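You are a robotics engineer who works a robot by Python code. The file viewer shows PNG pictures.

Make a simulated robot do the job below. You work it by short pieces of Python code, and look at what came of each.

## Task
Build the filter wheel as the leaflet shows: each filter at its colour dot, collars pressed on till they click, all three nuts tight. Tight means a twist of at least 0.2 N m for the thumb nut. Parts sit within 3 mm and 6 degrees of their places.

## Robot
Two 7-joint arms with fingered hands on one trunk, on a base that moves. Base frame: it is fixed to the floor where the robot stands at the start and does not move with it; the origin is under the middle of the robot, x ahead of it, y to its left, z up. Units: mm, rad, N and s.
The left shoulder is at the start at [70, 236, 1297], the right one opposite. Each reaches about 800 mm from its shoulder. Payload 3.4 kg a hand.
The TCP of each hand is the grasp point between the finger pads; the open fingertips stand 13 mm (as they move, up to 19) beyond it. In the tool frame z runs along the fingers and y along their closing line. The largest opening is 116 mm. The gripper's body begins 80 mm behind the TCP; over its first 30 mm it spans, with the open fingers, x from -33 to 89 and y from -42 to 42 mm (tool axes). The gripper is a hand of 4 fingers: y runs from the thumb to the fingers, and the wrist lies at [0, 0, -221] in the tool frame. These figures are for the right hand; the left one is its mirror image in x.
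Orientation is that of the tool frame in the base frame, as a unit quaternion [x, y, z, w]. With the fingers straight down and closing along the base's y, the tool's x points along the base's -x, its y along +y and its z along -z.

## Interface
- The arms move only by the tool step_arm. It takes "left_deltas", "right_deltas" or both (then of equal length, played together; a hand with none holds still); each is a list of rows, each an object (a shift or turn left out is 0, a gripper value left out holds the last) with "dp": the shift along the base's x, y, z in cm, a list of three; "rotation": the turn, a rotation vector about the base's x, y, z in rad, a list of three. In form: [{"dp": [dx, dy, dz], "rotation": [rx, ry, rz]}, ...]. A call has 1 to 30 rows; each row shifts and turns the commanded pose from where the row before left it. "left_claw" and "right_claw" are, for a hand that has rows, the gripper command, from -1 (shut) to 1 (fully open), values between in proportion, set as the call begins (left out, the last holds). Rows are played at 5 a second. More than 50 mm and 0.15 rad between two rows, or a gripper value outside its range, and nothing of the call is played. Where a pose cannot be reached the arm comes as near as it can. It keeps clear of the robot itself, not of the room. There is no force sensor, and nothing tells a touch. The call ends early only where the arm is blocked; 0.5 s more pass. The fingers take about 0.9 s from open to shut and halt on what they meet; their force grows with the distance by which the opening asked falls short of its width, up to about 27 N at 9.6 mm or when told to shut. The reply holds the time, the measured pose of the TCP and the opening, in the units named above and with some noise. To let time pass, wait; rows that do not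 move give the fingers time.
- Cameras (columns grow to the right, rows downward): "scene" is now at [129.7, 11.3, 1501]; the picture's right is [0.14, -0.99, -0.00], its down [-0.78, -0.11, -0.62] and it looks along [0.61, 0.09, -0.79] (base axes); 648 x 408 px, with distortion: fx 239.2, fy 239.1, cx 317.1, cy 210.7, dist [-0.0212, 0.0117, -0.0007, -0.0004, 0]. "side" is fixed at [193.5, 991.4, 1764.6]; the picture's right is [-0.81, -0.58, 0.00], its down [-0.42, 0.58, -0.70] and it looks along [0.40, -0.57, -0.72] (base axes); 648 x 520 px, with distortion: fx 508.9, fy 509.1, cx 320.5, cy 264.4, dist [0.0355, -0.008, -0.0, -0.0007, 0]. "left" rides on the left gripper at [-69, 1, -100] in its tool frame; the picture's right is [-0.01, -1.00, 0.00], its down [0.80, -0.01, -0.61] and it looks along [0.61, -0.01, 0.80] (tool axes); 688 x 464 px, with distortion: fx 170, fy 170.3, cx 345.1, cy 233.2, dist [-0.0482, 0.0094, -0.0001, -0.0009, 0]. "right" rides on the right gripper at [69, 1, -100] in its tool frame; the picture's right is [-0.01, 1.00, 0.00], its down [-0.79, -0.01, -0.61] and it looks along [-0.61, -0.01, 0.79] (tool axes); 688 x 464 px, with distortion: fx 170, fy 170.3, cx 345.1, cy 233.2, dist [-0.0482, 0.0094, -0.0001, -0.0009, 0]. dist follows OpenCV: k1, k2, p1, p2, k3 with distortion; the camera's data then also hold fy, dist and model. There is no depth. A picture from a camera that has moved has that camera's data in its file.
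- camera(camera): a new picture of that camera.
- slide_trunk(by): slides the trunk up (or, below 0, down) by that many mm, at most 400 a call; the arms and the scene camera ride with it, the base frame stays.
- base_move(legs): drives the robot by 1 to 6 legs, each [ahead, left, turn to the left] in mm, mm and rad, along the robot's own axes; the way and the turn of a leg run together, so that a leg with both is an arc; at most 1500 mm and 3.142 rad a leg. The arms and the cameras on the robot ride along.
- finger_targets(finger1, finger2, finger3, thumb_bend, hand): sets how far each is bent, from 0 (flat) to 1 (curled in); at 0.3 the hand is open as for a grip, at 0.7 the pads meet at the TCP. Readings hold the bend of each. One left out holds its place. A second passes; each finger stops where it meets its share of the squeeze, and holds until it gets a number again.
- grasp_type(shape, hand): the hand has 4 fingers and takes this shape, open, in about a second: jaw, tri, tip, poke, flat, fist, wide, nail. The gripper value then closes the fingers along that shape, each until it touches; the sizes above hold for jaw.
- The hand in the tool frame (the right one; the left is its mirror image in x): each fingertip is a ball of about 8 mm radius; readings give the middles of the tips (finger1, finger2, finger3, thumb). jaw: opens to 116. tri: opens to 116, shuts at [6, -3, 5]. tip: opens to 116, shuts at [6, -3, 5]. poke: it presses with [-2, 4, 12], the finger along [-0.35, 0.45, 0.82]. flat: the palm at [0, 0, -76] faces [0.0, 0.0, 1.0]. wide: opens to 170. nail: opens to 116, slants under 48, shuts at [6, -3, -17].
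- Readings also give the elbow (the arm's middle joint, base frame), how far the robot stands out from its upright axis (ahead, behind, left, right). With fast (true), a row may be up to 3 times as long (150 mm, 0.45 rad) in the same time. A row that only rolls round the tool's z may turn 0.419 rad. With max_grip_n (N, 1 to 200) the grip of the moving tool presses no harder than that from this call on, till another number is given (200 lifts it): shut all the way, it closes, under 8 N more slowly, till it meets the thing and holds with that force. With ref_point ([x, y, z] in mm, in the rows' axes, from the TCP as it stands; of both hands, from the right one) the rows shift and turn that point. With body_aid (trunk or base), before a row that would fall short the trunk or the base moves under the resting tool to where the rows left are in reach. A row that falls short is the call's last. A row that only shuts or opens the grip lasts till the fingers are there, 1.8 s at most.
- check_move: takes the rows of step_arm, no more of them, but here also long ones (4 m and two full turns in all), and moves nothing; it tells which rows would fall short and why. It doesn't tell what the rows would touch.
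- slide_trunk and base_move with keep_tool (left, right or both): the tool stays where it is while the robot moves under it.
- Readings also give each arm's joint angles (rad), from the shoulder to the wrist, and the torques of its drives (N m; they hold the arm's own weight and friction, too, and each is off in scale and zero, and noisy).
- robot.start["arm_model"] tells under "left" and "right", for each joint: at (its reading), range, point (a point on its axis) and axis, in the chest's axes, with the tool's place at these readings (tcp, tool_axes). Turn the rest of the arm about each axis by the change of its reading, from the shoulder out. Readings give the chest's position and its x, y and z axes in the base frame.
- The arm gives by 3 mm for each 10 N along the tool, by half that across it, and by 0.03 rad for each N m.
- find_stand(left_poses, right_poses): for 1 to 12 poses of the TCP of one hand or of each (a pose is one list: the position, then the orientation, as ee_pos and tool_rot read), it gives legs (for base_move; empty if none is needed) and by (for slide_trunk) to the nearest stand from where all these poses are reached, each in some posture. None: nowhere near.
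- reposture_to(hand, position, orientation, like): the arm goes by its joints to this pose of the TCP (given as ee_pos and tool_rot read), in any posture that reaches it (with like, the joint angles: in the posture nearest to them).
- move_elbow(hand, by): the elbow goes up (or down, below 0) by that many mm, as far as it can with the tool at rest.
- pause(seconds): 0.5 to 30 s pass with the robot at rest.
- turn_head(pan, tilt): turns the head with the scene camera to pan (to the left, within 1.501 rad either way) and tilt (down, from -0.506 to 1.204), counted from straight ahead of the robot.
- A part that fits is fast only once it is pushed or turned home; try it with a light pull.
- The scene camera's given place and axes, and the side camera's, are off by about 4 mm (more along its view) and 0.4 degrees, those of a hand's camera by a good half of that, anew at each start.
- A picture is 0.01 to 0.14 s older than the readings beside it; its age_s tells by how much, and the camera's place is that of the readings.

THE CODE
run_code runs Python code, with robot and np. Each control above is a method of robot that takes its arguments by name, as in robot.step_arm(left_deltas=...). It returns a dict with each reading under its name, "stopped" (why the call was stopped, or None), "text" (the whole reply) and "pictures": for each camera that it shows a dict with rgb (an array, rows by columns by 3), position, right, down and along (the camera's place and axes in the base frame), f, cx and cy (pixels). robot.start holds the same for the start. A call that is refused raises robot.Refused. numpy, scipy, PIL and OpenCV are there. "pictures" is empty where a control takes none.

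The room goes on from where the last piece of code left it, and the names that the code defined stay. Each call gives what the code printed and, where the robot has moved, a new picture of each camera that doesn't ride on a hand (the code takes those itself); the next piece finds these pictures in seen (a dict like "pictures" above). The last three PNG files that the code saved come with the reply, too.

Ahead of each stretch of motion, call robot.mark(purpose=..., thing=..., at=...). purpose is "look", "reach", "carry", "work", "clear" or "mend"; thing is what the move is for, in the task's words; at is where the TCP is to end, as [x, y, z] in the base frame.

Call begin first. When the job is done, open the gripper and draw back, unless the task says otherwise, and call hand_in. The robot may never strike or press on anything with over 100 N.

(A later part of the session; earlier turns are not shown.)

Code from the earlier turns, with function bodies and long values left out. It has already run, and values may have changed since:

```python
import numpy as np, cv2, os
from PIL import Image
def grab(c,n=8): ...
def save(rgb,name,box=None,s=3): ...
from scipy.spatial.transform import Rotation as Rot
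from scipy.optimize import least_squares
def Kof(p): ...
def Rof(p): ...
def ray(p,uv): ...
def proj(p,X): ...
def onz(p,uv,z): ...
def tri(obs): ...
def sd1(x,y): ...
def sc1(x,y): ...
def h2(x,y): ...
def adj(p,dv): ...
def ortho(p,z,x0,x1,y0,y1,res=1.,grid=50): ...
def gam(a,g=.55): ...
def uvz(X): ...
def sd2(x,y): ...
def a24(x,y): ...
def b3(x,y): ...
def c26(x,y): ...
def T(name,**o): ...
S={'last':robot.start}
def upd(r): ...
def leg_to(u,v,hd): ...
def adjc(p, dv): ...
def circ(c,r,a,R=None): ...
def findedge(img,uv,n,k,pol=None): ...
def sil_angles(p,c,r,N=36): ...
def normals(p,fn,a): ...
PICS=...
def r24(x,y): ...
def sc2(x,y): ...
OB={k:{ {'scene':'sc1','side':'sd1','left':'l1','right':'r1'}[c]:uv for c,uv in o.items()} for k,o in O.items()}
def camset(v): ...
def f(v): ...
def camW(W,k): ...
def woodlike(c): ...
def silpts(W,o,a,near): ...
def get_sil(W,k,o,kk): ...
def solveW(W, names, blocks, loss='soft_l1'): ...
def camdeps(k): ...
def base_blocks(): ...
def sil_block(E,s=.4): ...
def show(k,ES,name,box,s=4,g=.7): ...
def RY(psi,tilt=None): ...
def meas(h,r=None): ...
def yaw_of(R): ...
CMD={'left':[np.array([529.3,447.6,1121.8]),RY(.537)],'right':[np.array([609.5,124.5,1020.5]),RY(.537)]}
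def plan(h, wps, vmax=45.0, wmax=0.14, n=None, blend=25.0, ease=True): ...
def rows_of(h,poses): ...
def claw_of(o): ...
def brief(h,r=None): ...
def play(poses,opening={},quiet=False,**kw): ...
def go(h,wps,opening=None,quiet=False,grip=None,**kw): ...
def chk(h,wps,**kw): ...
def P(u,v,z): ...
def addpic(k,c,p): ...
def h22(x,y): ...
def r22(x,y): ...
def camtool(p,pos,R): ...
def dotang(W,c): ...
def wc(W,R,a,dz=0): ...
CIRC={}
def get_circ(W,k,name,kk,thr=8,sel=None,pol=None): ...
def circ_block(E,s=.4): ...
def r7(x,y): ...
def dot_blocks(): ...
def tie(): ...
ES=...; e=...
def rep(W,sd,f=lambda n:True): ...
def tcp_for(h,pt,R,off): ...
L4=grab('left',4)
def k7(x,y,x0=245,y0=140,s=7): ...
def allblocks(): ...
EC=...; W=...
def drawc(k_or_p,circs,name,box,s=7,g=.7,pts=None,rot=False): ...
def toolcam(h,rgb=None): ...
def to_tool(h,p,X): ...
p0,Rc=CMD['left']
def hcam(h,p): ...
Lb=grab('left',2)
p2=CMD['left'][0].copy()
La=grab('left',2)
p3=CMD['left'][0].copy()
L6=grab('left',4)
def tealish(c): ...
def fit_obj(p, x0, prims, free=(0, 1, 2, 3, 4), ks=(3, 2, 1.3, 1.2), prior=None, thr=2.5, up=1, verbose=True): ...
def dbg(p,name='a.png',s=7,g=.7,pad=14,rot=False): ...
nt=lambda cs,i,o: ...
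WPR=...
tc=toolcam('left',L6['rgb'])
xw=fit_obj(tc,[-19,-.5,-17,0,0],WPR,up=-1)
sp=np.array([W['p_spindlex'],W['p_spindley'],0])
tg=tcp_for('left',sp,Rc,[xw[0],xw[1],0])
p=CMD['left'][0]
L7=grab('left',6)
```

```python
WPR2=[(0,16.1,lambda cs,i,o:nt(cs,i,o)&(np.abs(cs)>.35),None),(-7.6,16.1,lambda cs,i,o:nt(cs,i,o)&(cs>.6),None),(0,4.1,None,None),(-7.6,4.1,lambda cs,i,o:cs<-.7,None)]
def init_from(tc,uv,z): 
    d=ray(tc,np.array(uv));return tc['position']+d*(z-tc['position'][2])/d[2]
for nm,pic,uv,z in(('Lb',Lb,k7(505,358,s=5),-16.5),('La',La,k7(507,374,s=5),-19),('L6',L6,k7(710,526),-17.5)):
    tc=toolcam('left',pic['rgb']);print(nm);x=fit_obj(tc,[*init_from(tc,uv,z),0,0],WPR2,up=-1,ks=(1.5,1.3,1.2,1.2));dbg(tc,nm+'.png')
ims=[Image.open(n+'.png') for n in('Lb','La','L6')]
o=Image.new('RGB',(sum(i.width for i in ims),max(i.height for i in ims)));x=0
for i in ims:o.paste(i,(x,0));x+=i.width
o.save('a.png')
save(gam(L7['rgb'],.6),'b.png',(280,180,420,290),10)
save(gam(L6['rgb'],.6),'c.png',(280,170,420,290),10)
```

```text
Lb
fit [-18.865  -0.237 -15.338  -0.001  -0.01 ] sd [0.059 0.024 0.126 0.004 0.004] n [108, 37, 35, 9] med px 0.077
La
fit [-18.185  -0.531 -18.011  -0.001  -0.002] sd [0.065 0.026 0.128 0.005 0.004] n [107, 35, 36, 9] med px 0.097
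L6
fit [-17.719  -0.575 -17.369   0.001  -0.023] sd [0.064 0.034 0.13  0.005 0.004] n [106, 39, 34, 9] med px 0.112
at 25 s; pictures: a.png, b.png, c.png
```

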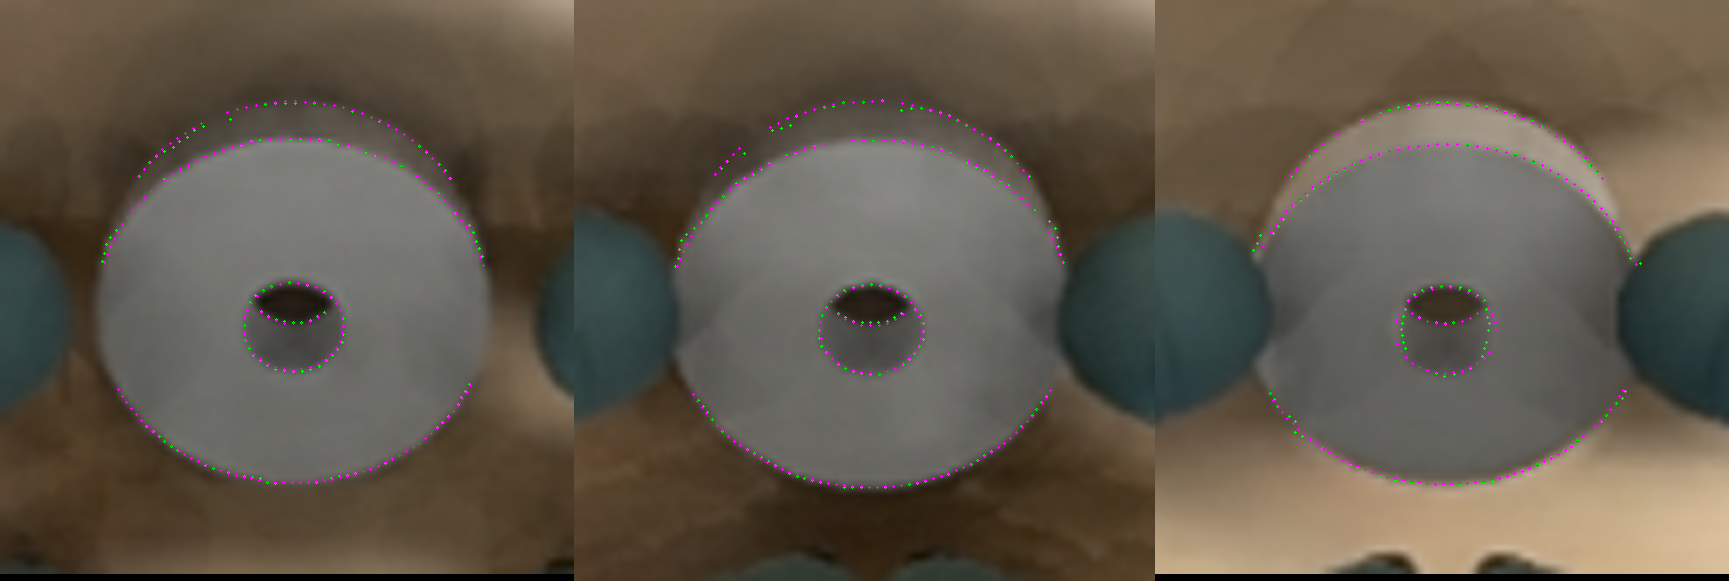

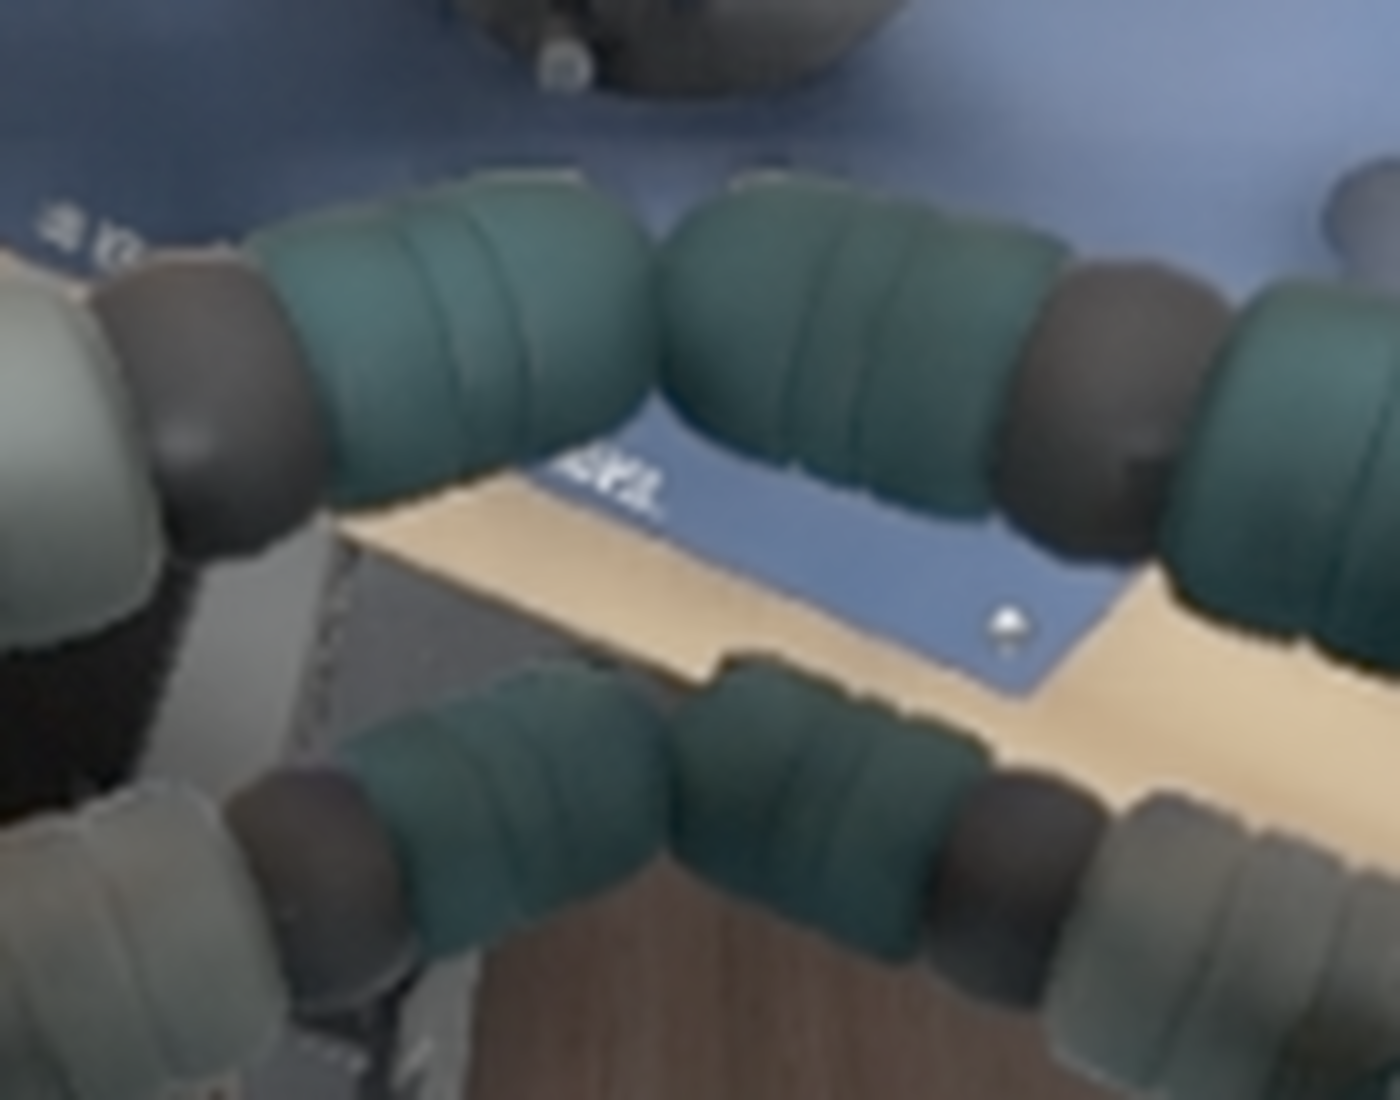

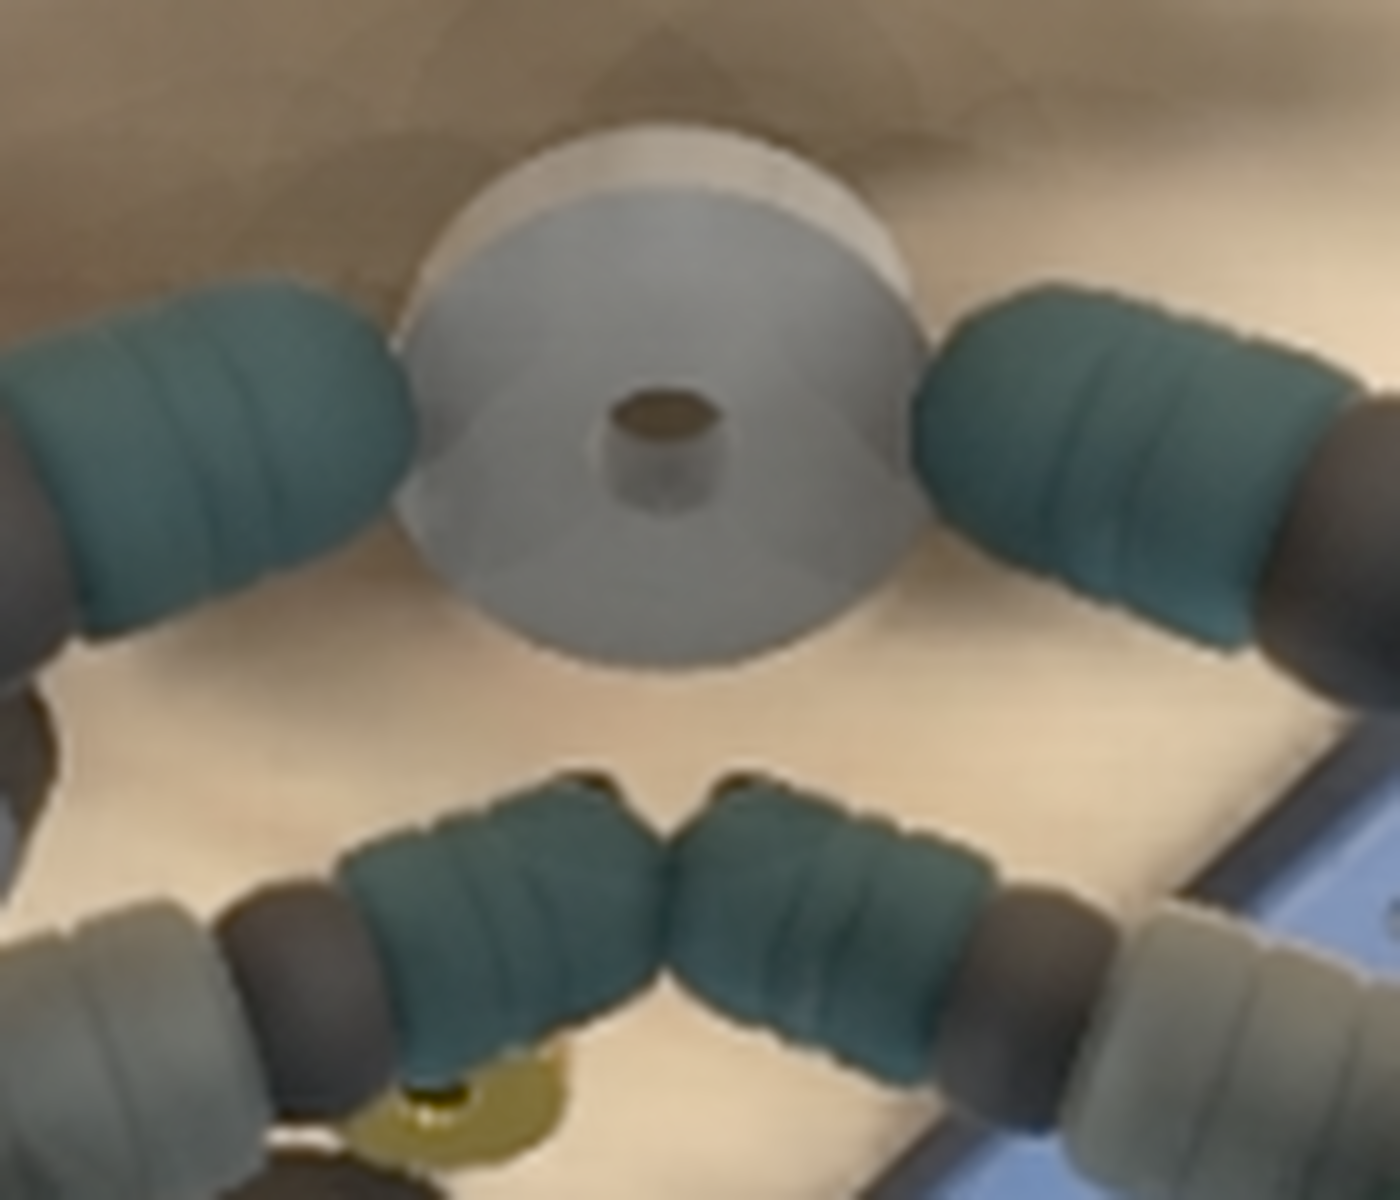

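```python
def l7(x,y): return k7(x,y,120,40,3.5)
for k,uv in dict(pl_FL=(415,485),pl_BR=(1231,352),pl_FR=(912,709),postL=(217,226),spindle=(799,473),pin=(757,512),nutR=(1416,353)).items():
    print(k,(proj(camW(W,'l7'),[W['p_'+k+c] for c in 'xyz'])-l7(*uv)).round(1));OB[k]['l7']=l7(*uv)
W,sd,cost=solveW(W,list(W),allblocks())
W.update(pl_x=612.6,pl_y=58.1,pl_th=.194,pl_z=861.5,disc_h=4.,disc_r=34.,win_R=56.,win_r=13.,post_R=105.,post_r=7.5,post_h=70.,w2_x=635.,w2_y=160.)
PD=['pl_x','pl_y','pl_th','pl_z']
def pl(W,a,b,z=0): c,s=np.cos(W['pl_th']),np.sin(W['pl_th']);return np.array([W['pl_x']+a*c-b*s,W['pl_y']+a*s+b*c,W['pl_z']+z])
CIRC['disc']=(lambda W:(pl(W,0,0,W['disc_h']),W['disc_r']),PD+['disc_h','disc_r'])
CIRC['disc_b']=(lambda W:(pl(W,0,0,0),W['disc_r']),PD+['disc_r'])
CIRC['win']=(lambda W:(pl(W,W['win_R'],0),W['win_r']),PD+['win_R','win_r'])
for nm,sg_ in(('L',1),('R',-1)):
    CIRC['post'+nm]=(lambda W,s=sg_:(pl(W,0,s*W['post_R'],W['post_h']),W['post_r']),PD+['post_R','post_r','post_h'])
    CIRC['postb'+nm]=(lambda W,s=sg_:(pl(W,0,s*W['post_R'],0),W['post_r']),PD+['post_R','post_r'])
CIRC['w2']=(lambda W:(np.array([W['w2_x'],W['w2_y'],W['pl_z']+W['washer_h']]),W['washer_r']),['w2_x','w2_y','pl_z','washer_h','washer_r'])
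x=onz(camW(W,'l7'),l7(531,90),869.3);W['w2_x'],W['w2_y']=x[:2];print(x,uvz(x))
names=['disc','disc_b','win','postL','postbL','postR','postbR','w2']
drawc('l7',[CIRC[n][0](W) for n in names],'a.png',(140,30,520,260),4,g=.6)
drawc('r2',[CIRC[n][0](W) for n in names[:-1]],'b.png',(140,0,440,230),5,g=.5)
drawc('sc3',[CIRC[n][0](W) for n in names[:-1]],'c.png',(340,225,500,360),9,g=.5)
```

```text
pl_FL [ 0.8 -0.6]
pl_BR [-0.8  0.4]
pl_FR [0.1 0.1]
postL [3.9 0.6]
spindle [-0.7  0.4]
pin [ 0.7 -0.9]
nutR [-1.7 -0. ]
[630.14864094 156.54569352 869.3       ] [648.4  33.4 869.3]
at 25 s; pictures: a.png, b.png, c.png
```

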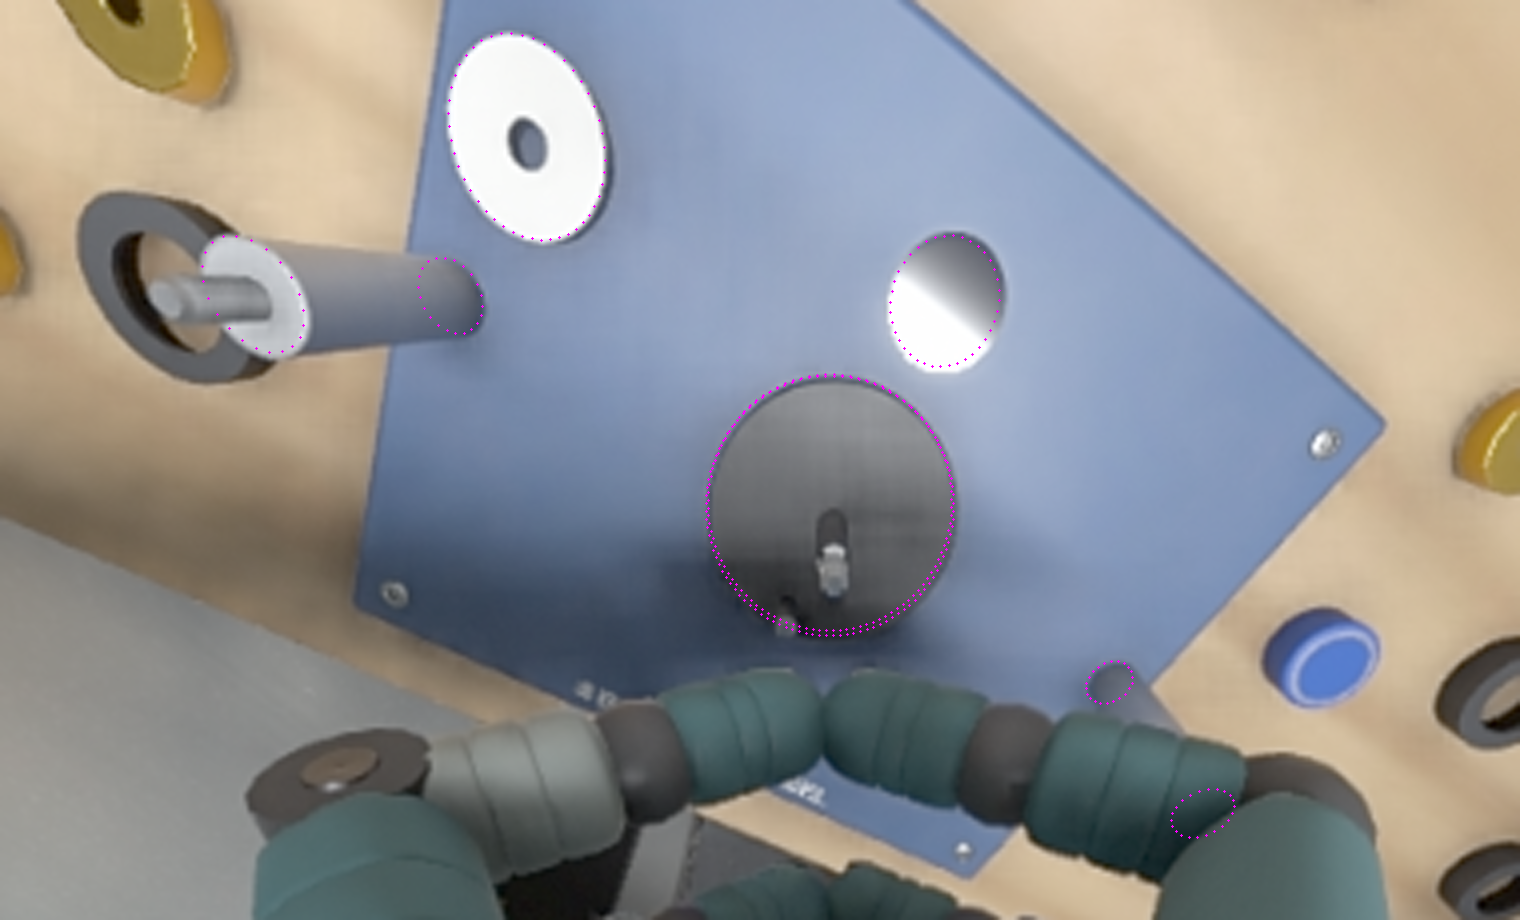

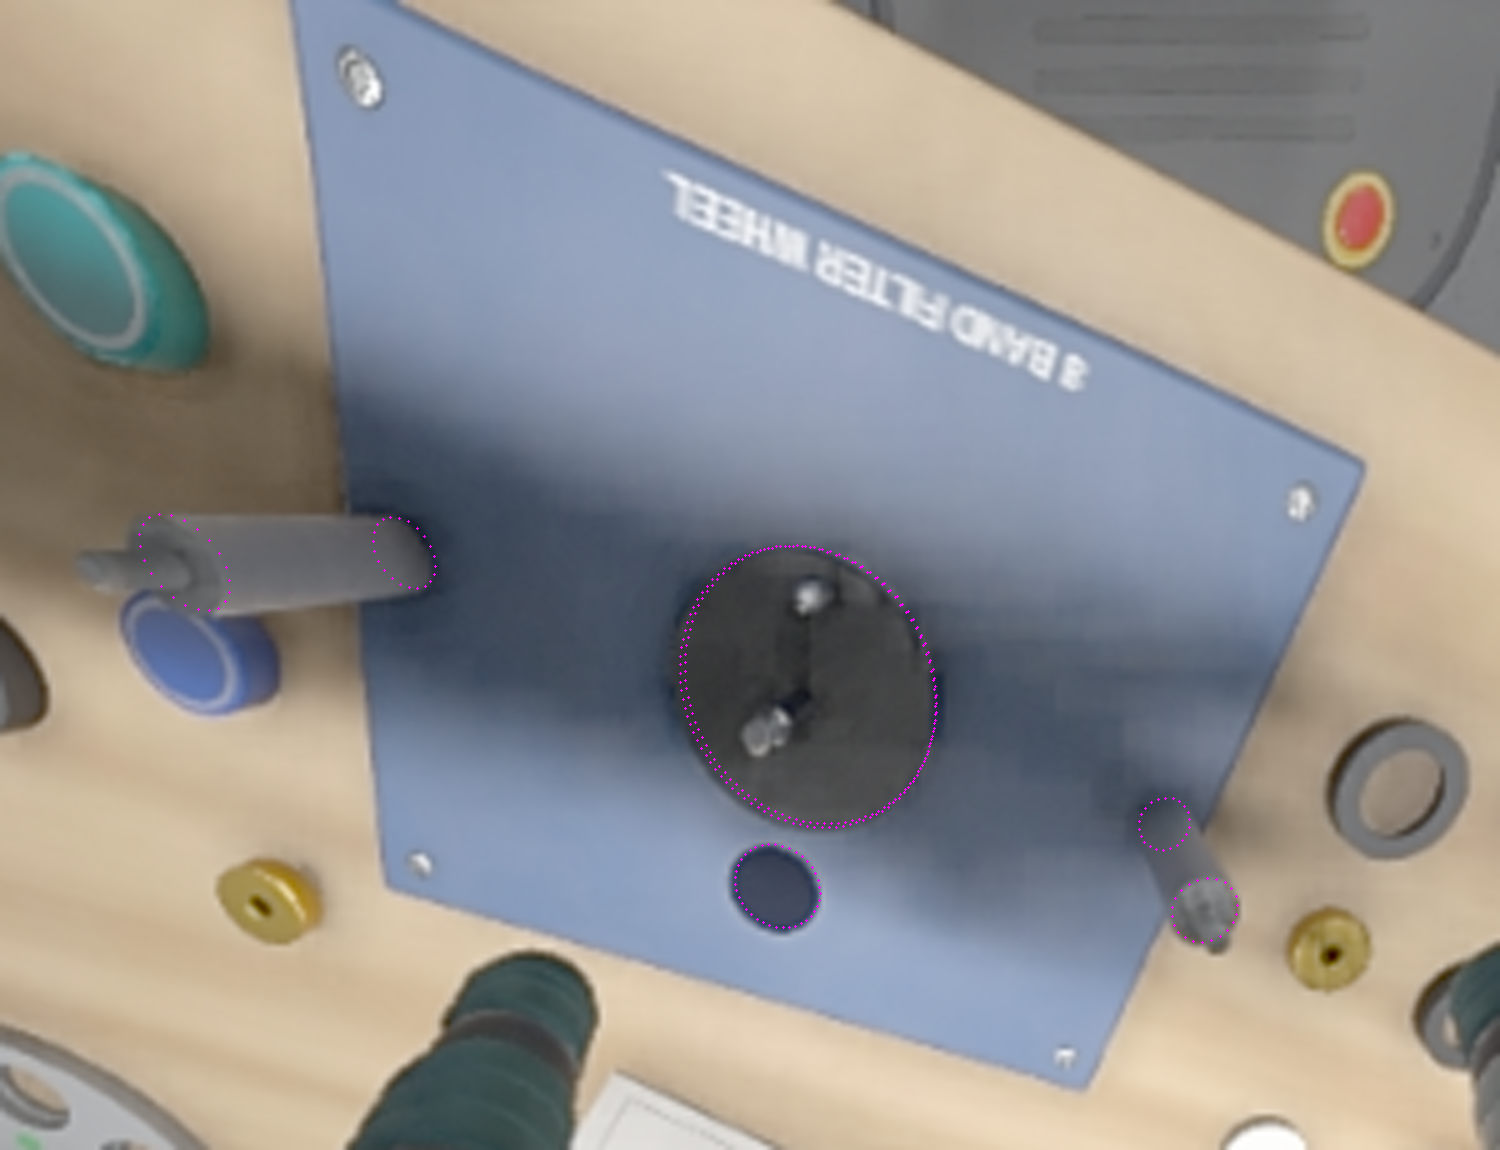

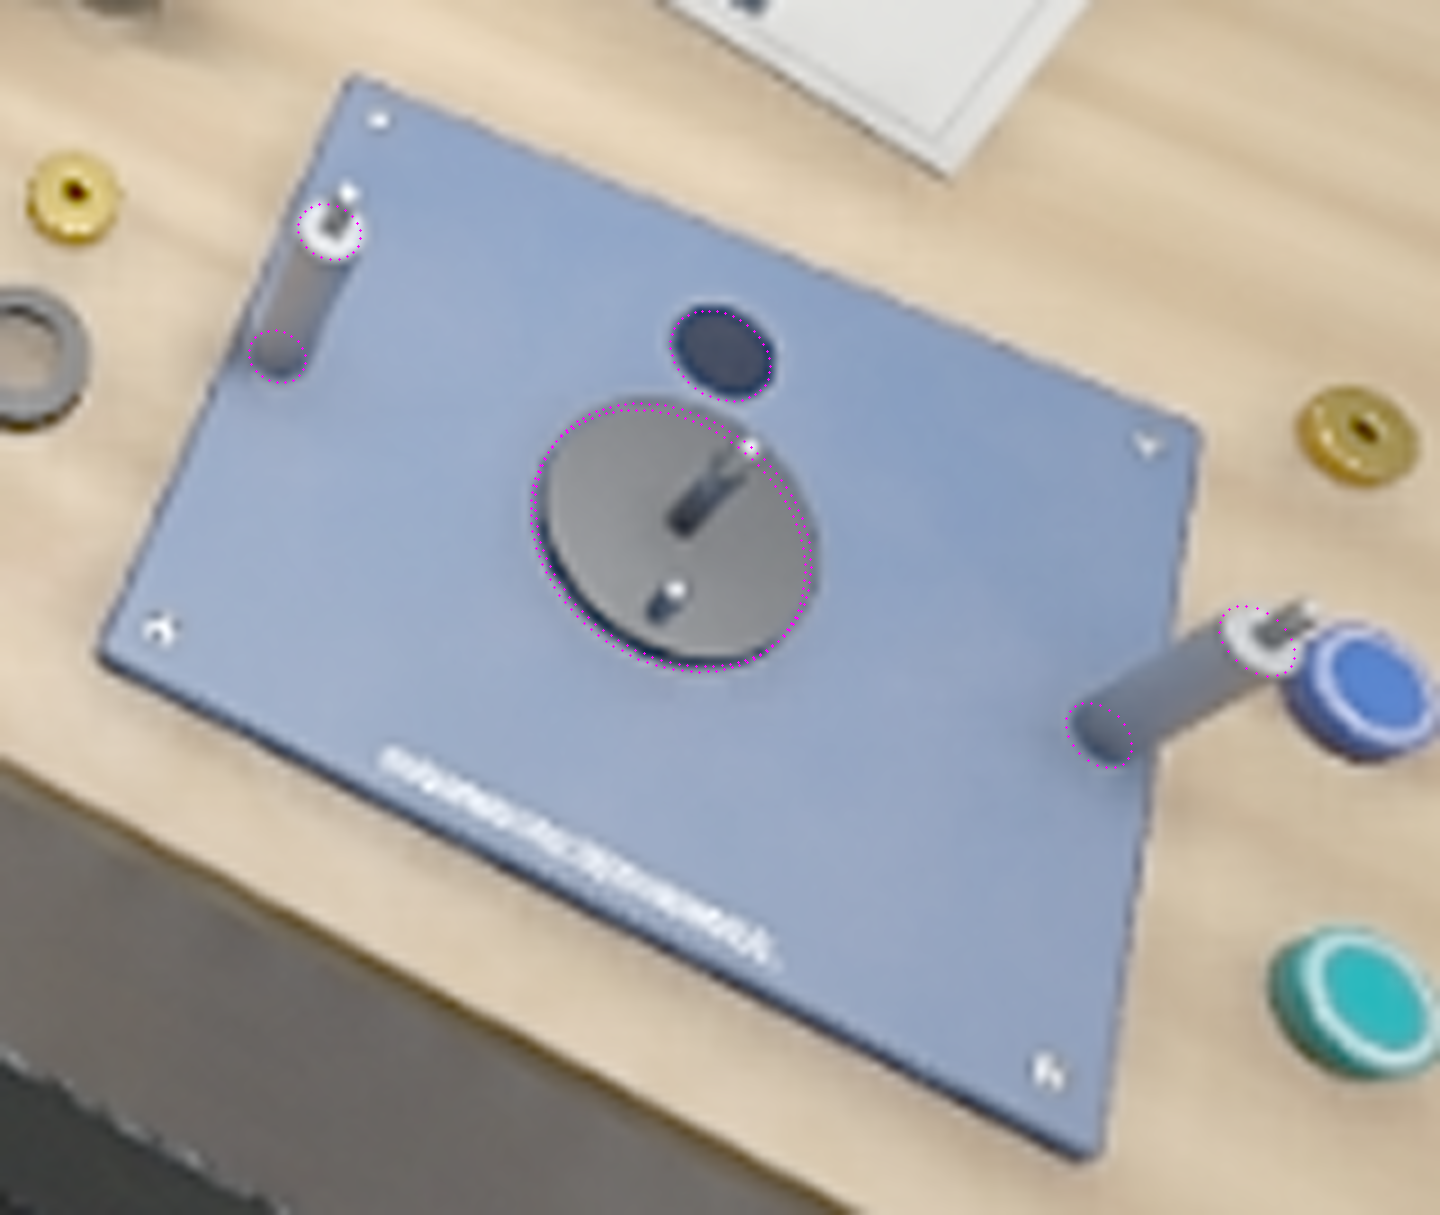

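```python
CUR={}
def add_circ(name,sel=None,pol=None,src=None):
    fn,d=CIRC[src or name]
    CUR[name]=dict(fn=lambda W,t,cp,fn=fn:circ(*fn(W),t*2*np.pi),deps=d,sel=sel,pol=pol,circle=fn)
W.update(pl_a=92.,pl_b=115.,sp_r=3.9,sp_h1=42.,sp_h2=56.,st_r=3.,st_h=88.,pin_h=21.,pin_r=2.5)
def add_side(name,p0,p1,nrm):
    def fn(W,t,cp,top):
        a=pl(W,p0[0]*W['pl_a'],p0[1]*W['pl_b']);b=pl(W,p1[0]*W['pl_a'],p1[1]*W['pl_b']);X=a+(.04+.92*t)[:,None]*(b-a)
        if not top: X[:,2]=W['zt']
        return X
    def outside(W,cp): return (cp-pl(W,p0[0]*W['pl_a'],p0[1]*W['pl_b']))@(pl(W,*nrm)-pl(W,0,0))
    blue=lambda c:c[:,2]>c[:,0]*1.12
    CUR[name]=dict(fn=lambda W,t,cp:fn(W,t,cp,True),deps=PD+['pl_a','pl_b'],sel=lambda cs,i,o:(blue(i)&woodlike(o))|(blue(o)&woodlike(i)),pol=None,vis=lambda W,cp:outside(W,cp)<-3)
add_side('eB',(1,1),(1,-1),(1,0));add_side('eF',(-1,1),(-1,-1),(-1,0));add_side('eL',(1,1),(-1,1),(0,1));add_side('eR',(1,-1),(-1,-1),(0,-1))
def add_cyl(name,cen,r,z0,z1,deps):
    for s_ in(1,-1):
        def fn(W,t,cp,s_=s_):
            c=cen(W);d=cp[:2]-c[:2];D=np.linalg.norm(d);a=np.arctan2(d[1],d[0])+s_*np.arccos(min(W[r]/D,1))
            return np.c_[np.full(len(t),c[0]+W[r]*np.cos(a)),np.full(len(t),c[1]+W[r]*np.sin(a)),c[2]+z0+(z1-z0)*t]
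        CUR[name+'ab'[s_>0]]=dict(fn=fn,deps=PD+deps+[r],sel=None,pol=None)
add_cyl('pL',lambda W:pl(W,0,W['post_R']),'post_r',4,66,['post_R']);add_cyl('pR',lambda W:pl(W,0,-W['post_R']),'post_r',4,66,['post_R'])
add_cyl('sp',lambda W:pl(W,0,0),'sp_r',9,38,[])
add_circ('win');add_circ('disc',sel=lambda cs,i,o:cs<0);add_circ('disc_b',sel=lambda cs,i,o:cs>.3)
add_circ('postL');add_circ('postR');add_circ('w2')
def get_cur(W,k,name,kk,thr=5,mask=None):
    c=CUR[name];p=camW(W,k);cp=p['position'].copy()
    if 'vis' in c and not c['vis'](W,cp): return None
    t=np.linspace(0,1,40,endpoint=False);X=c['fn'](W,t,cp);cc=(X-cp)@Rof(p)
    good=(cc[:,2]>15)&(np.hypot(cc[:,0],cc[:,1])<2.4*cc[:,2])
    if good.sum()<4: return None
    uv=proj(p,X);Lp=np.median(np.linalg.norm(np.diff(uv[good],axis=0),axis=1))*40
    if Lp<6: return None
    t=np.linspace(0,1,int(np.clip(Lp/2,8,70)),endpoint=False);X=c['fn'](W,t,cp);cc=(X-cp)@Rof(p)
    good=(cc[:,2]>15)&(np.hypot(cc[:,0],cc[:,1])<2.4*cc[:,2]);t=t[good];X=X[good]
    if len(t)<3: return None
    uv=proj(p,X);tg=proj(p,c['fn'](W,t+.001,cp))-uv;tg/=np.linalg.norm(tg,axis=1)[:,None];n=np.c_[tg[:,1],-tg[:,0]];cs=np.zeros(len(t))
    if 'circle' in c:
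        cen,r=c['circle'](W);n*=np.sign(((uv-proj(p,cen))*n).sum(1))[:,None];d=cp[:2]-cen[:2];cs=(X-cen)[:,:2]@d/np.linalg.norm(d)/r
    img=np.asarray(p['rgb'],np.float32);h,w=img.shape[:2];e,st,ins,out=findedge(img,uv,n,kk,c['pol'])
    ok=(uv[:,0]>4)&(uv[:,0]<w-5)&(uv[:,1]>4)&(uv[:,1]<h-5)&(st>thr)
    if not c.get('teal'): ok&=~(tealish(ins)&(ins[:,2]<ins[:,1]*1.12))&~(tealish(out)&(out[:,2]<out[:,1]*1.12))
    if c['sel'] is not None: ok&=c['sel'](cs,ins,out)
    m=MASK.get(k)
    if m is not None: ok&=~m[np.clip(uv[:,1].round().astype(int),0,h-1),np.clip(uv[:,0].round().astype(int),0,w-1)]
    if ok.sum()<3: return None
    return dict(k=k,c=name,t=t[ok],e=e[ok],n=n[ok],cp=cp)
MASK={}
def polymask(k,polys):
    m=np.zeros(PICS[k][1]['rgb'].shape[:2],np.uint8)
    for q in polys: cv2.fillPoly(m,[np.array(q,np.int32)],1)
    MASK[k]=m>0
polymask('l7',[[(195,215),(300,195),(400,195),(490,215),(560,463),(140,463)]])
polymask('l3',[[(150,225),(300,190),(390,190),(540,230),(590,463),(100,463)]])
polymask('l2',[[(430,180),(480,190),(688,230),(688,463),(400,463)]])
polymask('sc2',[[(365,195),(460,195),(460,252),(440,252),(380,243),(365,243)]])
def cur_block(E,s=.35):
    c=CUR[E['c']]
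    return (lambda W:((proj(camW(W,E['k']),c['fn'](W,E['t'],E['cp']))-E['e'])*E['n']).sum(1)/s,camdeps(E['k'])+c['deps'],True)
PLN=['eB','eF','eL','eR','pLa','pLb','pRa','pRb','win','disc','disc_b','postL','postR']
def tie2():
    def f(W):
        g=lambda k:np.array([W['p_'+k+c] for c in 'xyz'])
        return np.r_[g('spindle')-pl(W,0,0,W['sp_h2']),g('postL')-pl(W,0,W['post_R'],W['st_h']),g('postR')-pl(W,0,-W['post_R'],W['st_h']),g('pin')-pl(W,-W['pin_R'],0,W['pin_h'])]/.1
    return [(f,PD+['sp_h2','post_R','st_h','pin_R','pin_h']+['p_'+k+c for k in('spindle','postL','postR','pin') for c in 'xyz'],False)]
EU=[]
def allblocks(): return base_blocks()+dot_blocks()+tie()+tie2()+[sil_block(e,.7) for e in ES]+[circ_block(e) for e in EC]+[cur_block(e) for e in EU]
for kk in(2.2,1.4):
    EU=[e for k in['sd1','sc1','l1','r2','sc2','l2','l3','sc3','l7'] for n in PLN+(['spa','spb'] if k in('sc3','l7') else [])+(['w2'] if k=='l7' else []) if (e:=get_cur(W,k,n,kk))]
    W,sd,cost=solveW(W,list(W),allblocks());print(cost,sum(len(e['t']) for e in EU))
rep(W,sd,lambda n:n.startswith(('pl_','disc','win','post','sp_','st_','pin','w2','zt','m_l','m_r','n_l7','wheel','seat','dot','washer','nut_','filter','collar')))
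def showcur(k,EU,name,box=None,s=4,g=.6,rot=False):
    p=camW(W,k);E=[e for e in EU if e['k']==k]
    S['dbg']=(np.concatenate([proj(p,CUR[e['c']]['fn'](W,e['t'],e['cp'])) for e in E]),np.concatenate([e['e'] for e in E]));dbg(p,name,s,g,rot=rot)
    print({e['c']:(len(e['t']),round(float(np.median(cur_block(e,1)[0](W))),2)) for e in E})
showcur('l7',EU,'a.png');showcur('sc3',EU,'b.png',s=9)
```

```text
1016.1526370033483 1709
1017.590465050063 2019
zt 851.8 ±1.4 | washer_r 16.2 ±0.04 | washer_h 7.6 ±0.18 | filter_r 14.6 ±0.072 | filter_h 14.6 ±0.2 | collar_r 18.9 ±0.073 | collar_h 12.3 ±0.18 | nut_r 11.6 ±0.1 | nut_h 14.1 ±0.26 | wheel_r 78.8 ±0.23 | wheel_h 10.4 ±0.39 | washer_x 675.2 ±0.95 | washer_y 268.2 ±0.92 | wheel_x 940.5 ±1.3 | wheel_y -157.3 ±1.3 | m_left0 1.1856 ±0.9 | m_left1 1.3821 ±1.1 | m_left2 0.3474 ±1.2 | m_left3 0.001 ±0.0015 | m_left4 -0.0019 ±0.0016 | m_left5 -0.002 ±0.0017 | m_right0 0.1816 ±1 | m_right1 0.2237 ±1.1 | m_right2 1.0993 ±1.3 | m_right3 -0.0055 ±0.0018 | m_right4 0.0014 ±0.002 | m_right5 0.0 ±0.002 | wheel_th 2.7045 ±0.0032 | dot_R 31.0 ±0.11 | dot_r 4.2 ±0.049 | seat_R 55.7 ±0.18 | seat_r 15.2 ±0.072 | pin_R 26.1 ±0.18 | pinhole_r 3.0 ±0.13 | washer_ri 4.2 ±0.048 | n_l70 0.4745 ±0.61 | n_l71 -0.01 ±0.56 | n_l72 -0.014 ±0.55 | n_l73 -0.0003 ±0.0016 | n_l74 -0.0015 ±0.0015 | n_l75 -0.001 ±0.0015 | pl_x 613.1 ±0.97 | pl_y 57.1 ±0.93 | pl_th 0.1969 ±0.0015 | pl_z 862.5 ±1.4 | disc_h 7.8 ±0.21 | disc_r 34.1 ±0.071 | win_R 56.2 ±0.1 | win_r 14.0 ±0.045 | post_R 105.3 ±0.17 | post_r 7.9 ±0.022 | post_h 70.8 ±0.15 | w2_x 630.2 ±0.94 | w2_y 156.5 ±0.9 | pl_a 94.7 ±0.15 | pl_b 117.6 ±0.19 | sp_r 4.0 ±0.085 | sp_h1 42.0 ±1e+03 | sp_h2 54.5 ±0.67 | st_r 3.0 ±1e+03 | st_h 88.3 ±0.28 | pin_h 22.9 ±0.79 | pin_r 2.5 ±1e+03 | 
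{'eB': (54, -0.02), 'eF': (15, -0.15), 'eL': (51, -0.01), 'eR': (32, 0.1), 'pLa': (19, -0.06), 'pLb': (21, -0.05), 'pRa': (3, -0.0), 'win': (50, -0.19), 'disc': (32, -0.03), 'disc_b': (28, -0.06), 'postL': (44, -0.03), 'spa': (8, 0.0), 'spb': (8, 0.21), 'w2': (70, -0.06)}
{'eB': (46, 0.07), 'eL': (31, 0.32), 'eR': (30, -0.1), 'pLa': (7, 0.64), 'pLb': (8, 0.14), 'pRa': (8, 0.08), 'pRb': (9, -0.12), 'win': (17, 0.22), 'disc': (23, 0.01), 'disc_b': (19, 0.14), 'postL': (10, 0.19), 'postR': (13, 0.23), 'spa': (8, 0.23), 'spb': (8, -0.06)}
at 25 s; pictures: a.png, b.png
```

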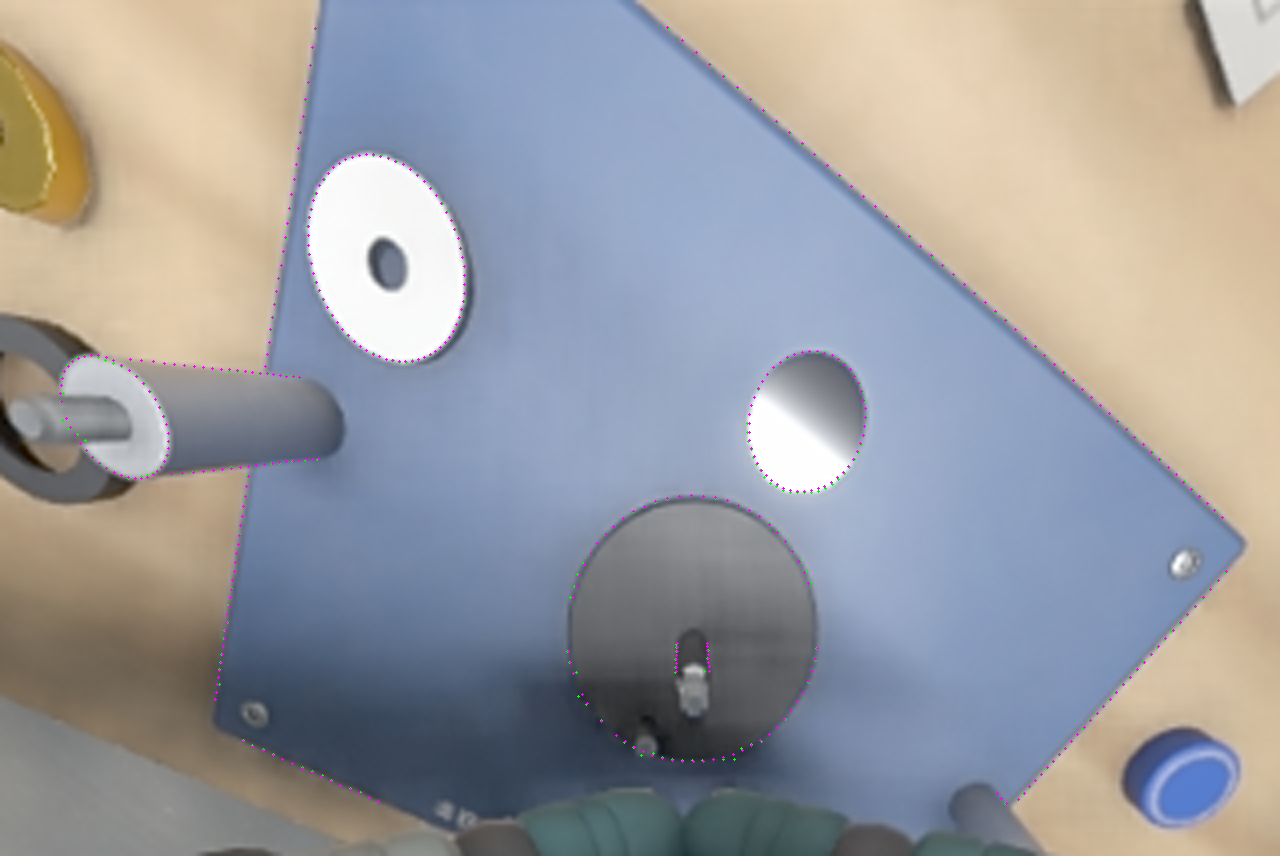

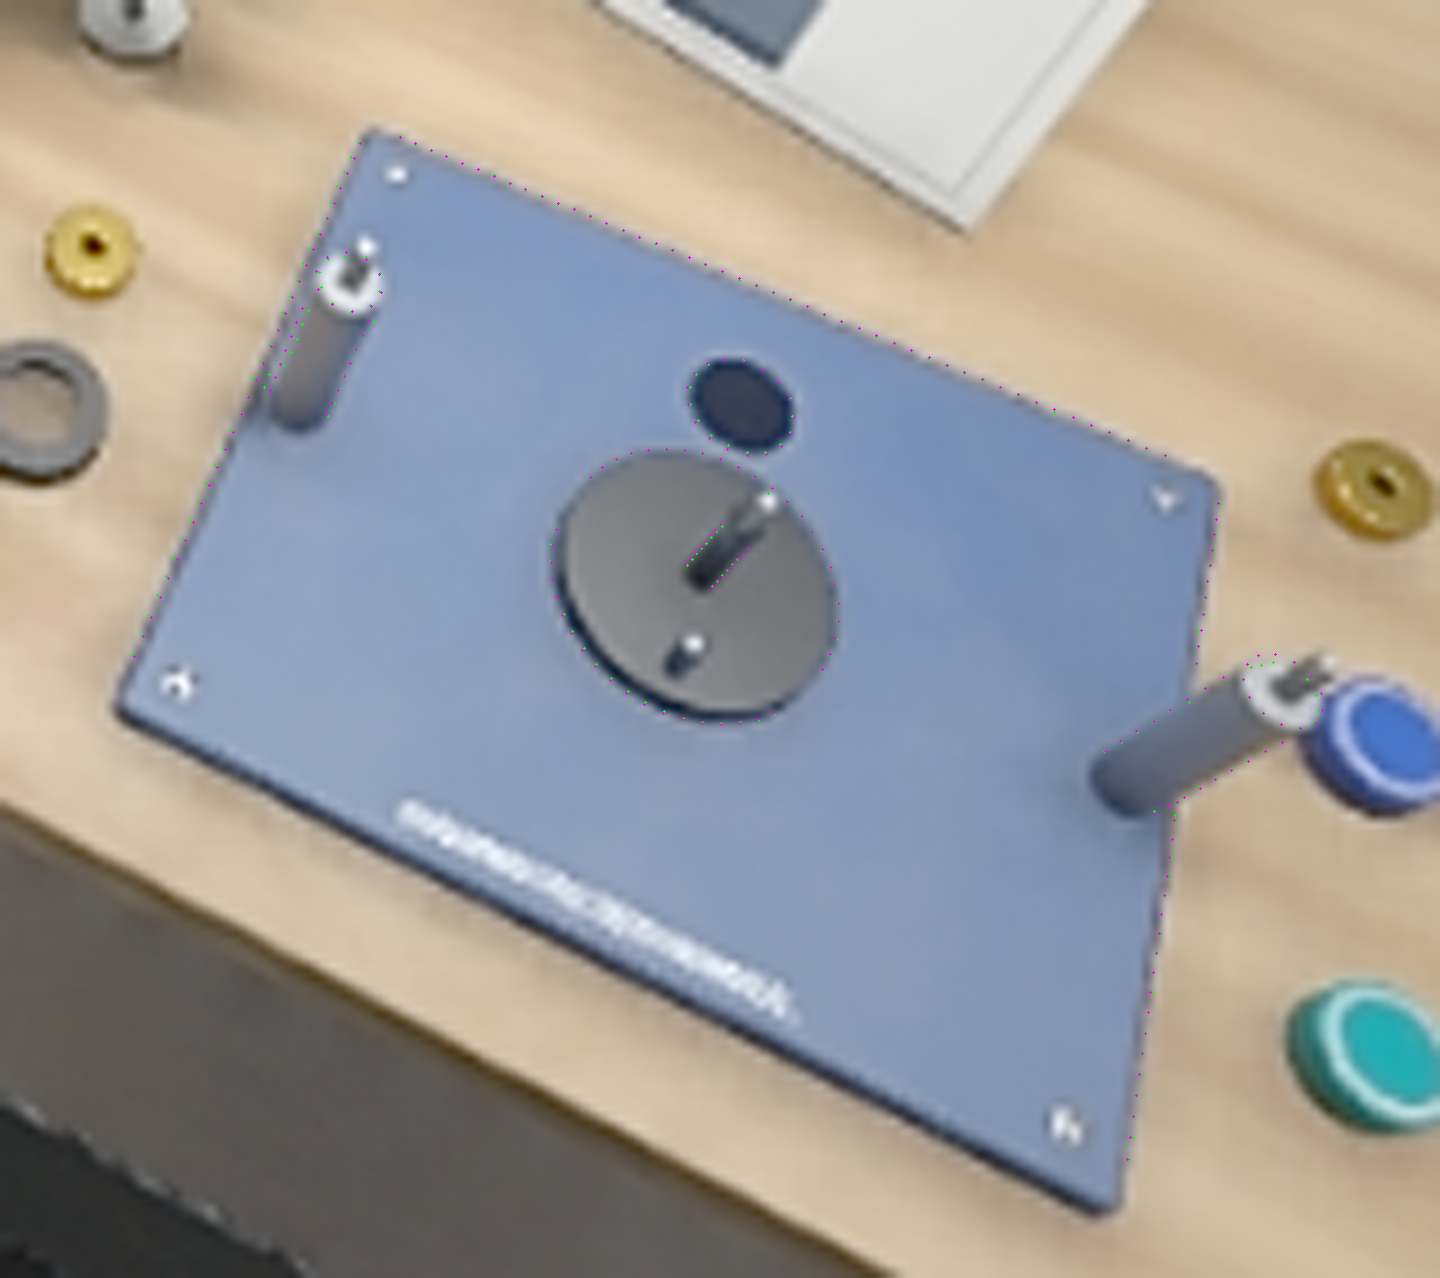

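```python
Rw=RY(W['pl_th']-.30);w2=np.array([W['w2_x'],W['w2_y'],0.])
robot.mark(purpose='mend',thing='washer',at=[float(w2[0]),float(w2[1]),874.])
r=upd(robot.grasp_type(shape='jaw',hand='left'))
t=w2+[0.9,-.3,0]
r=go('left',[([612,90,972],RY(.3)),(t+[2,0,965],Rw),(t+[0,0,925],None),(t+[0,0,887],None)],opening=22,grip=200,vmax=30,blend=15)
L8=grab('left',4)
tc=toolcam('left',L8['rgb'])
x0=to_tool('left',hcam('left',L8),CIRC['w2'][0](W)[0]);print(x0)
x=fit_obj(tc,[*x0,0,0],WPR2,up=-1,ks=(2.5,1.5,1.2,1.2),free=(0,1,2));dbg(tc,'a.png')
def tipdots(h,tc,tips,r=7.6):
    pts=[]
    for tip in tips:
        d=np.array(tip)-tc['position'];d/=np.linalg.norm(d);e1=np.cross(d,[0,1,0]);e1/=np.linalg.norm(e1);e2=np.cross(d,e1)
        pts+=list(proj(tc,np.array([tip+r*(np.cos(a)*e1+np.sin(a)*e2) for a in np.linspace(0,6.28,30)])))
    return pts
drawc(tc,[],'b.png',(260,150,430,300),8,pts=tipdots('left',tc,[(a,b,5) for a in(-19,19) for b in(-19,19)]))
```

```text
left t 28.8 pos [629.6 156.  885.5] err [-1.5 -0.2 -1.5] rerr [-0.004  0.004  0.001] yaw -0.102 open 21.1 
  q [1.41, -0.079, -1.662, 1.278, -1.698, 1.45, -0.84] tq [12.76, -1.65, 4.85, 0.32, -0.09, -0.14, 0.04] 
  elbow [403.9, 360.4, 1149.5] tips [[-18.3, 19.1, 4.0], [19.3, 19.7, 4.7], [19.1, -19.2, 5.2], [-19.5, -19.0, 4.5]] [0.62, 0.62, 0.62, 0.63]
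[-0.87730138  1.25499701 15.7823102 ]
fit [ 3.226 -0.811 21.439  0.     0.   ] sd [0.231 0.077 0.475] n [52, 20, 5] med px 0.265
at 29 s; pictures: scene, side, a.png, b.png
```

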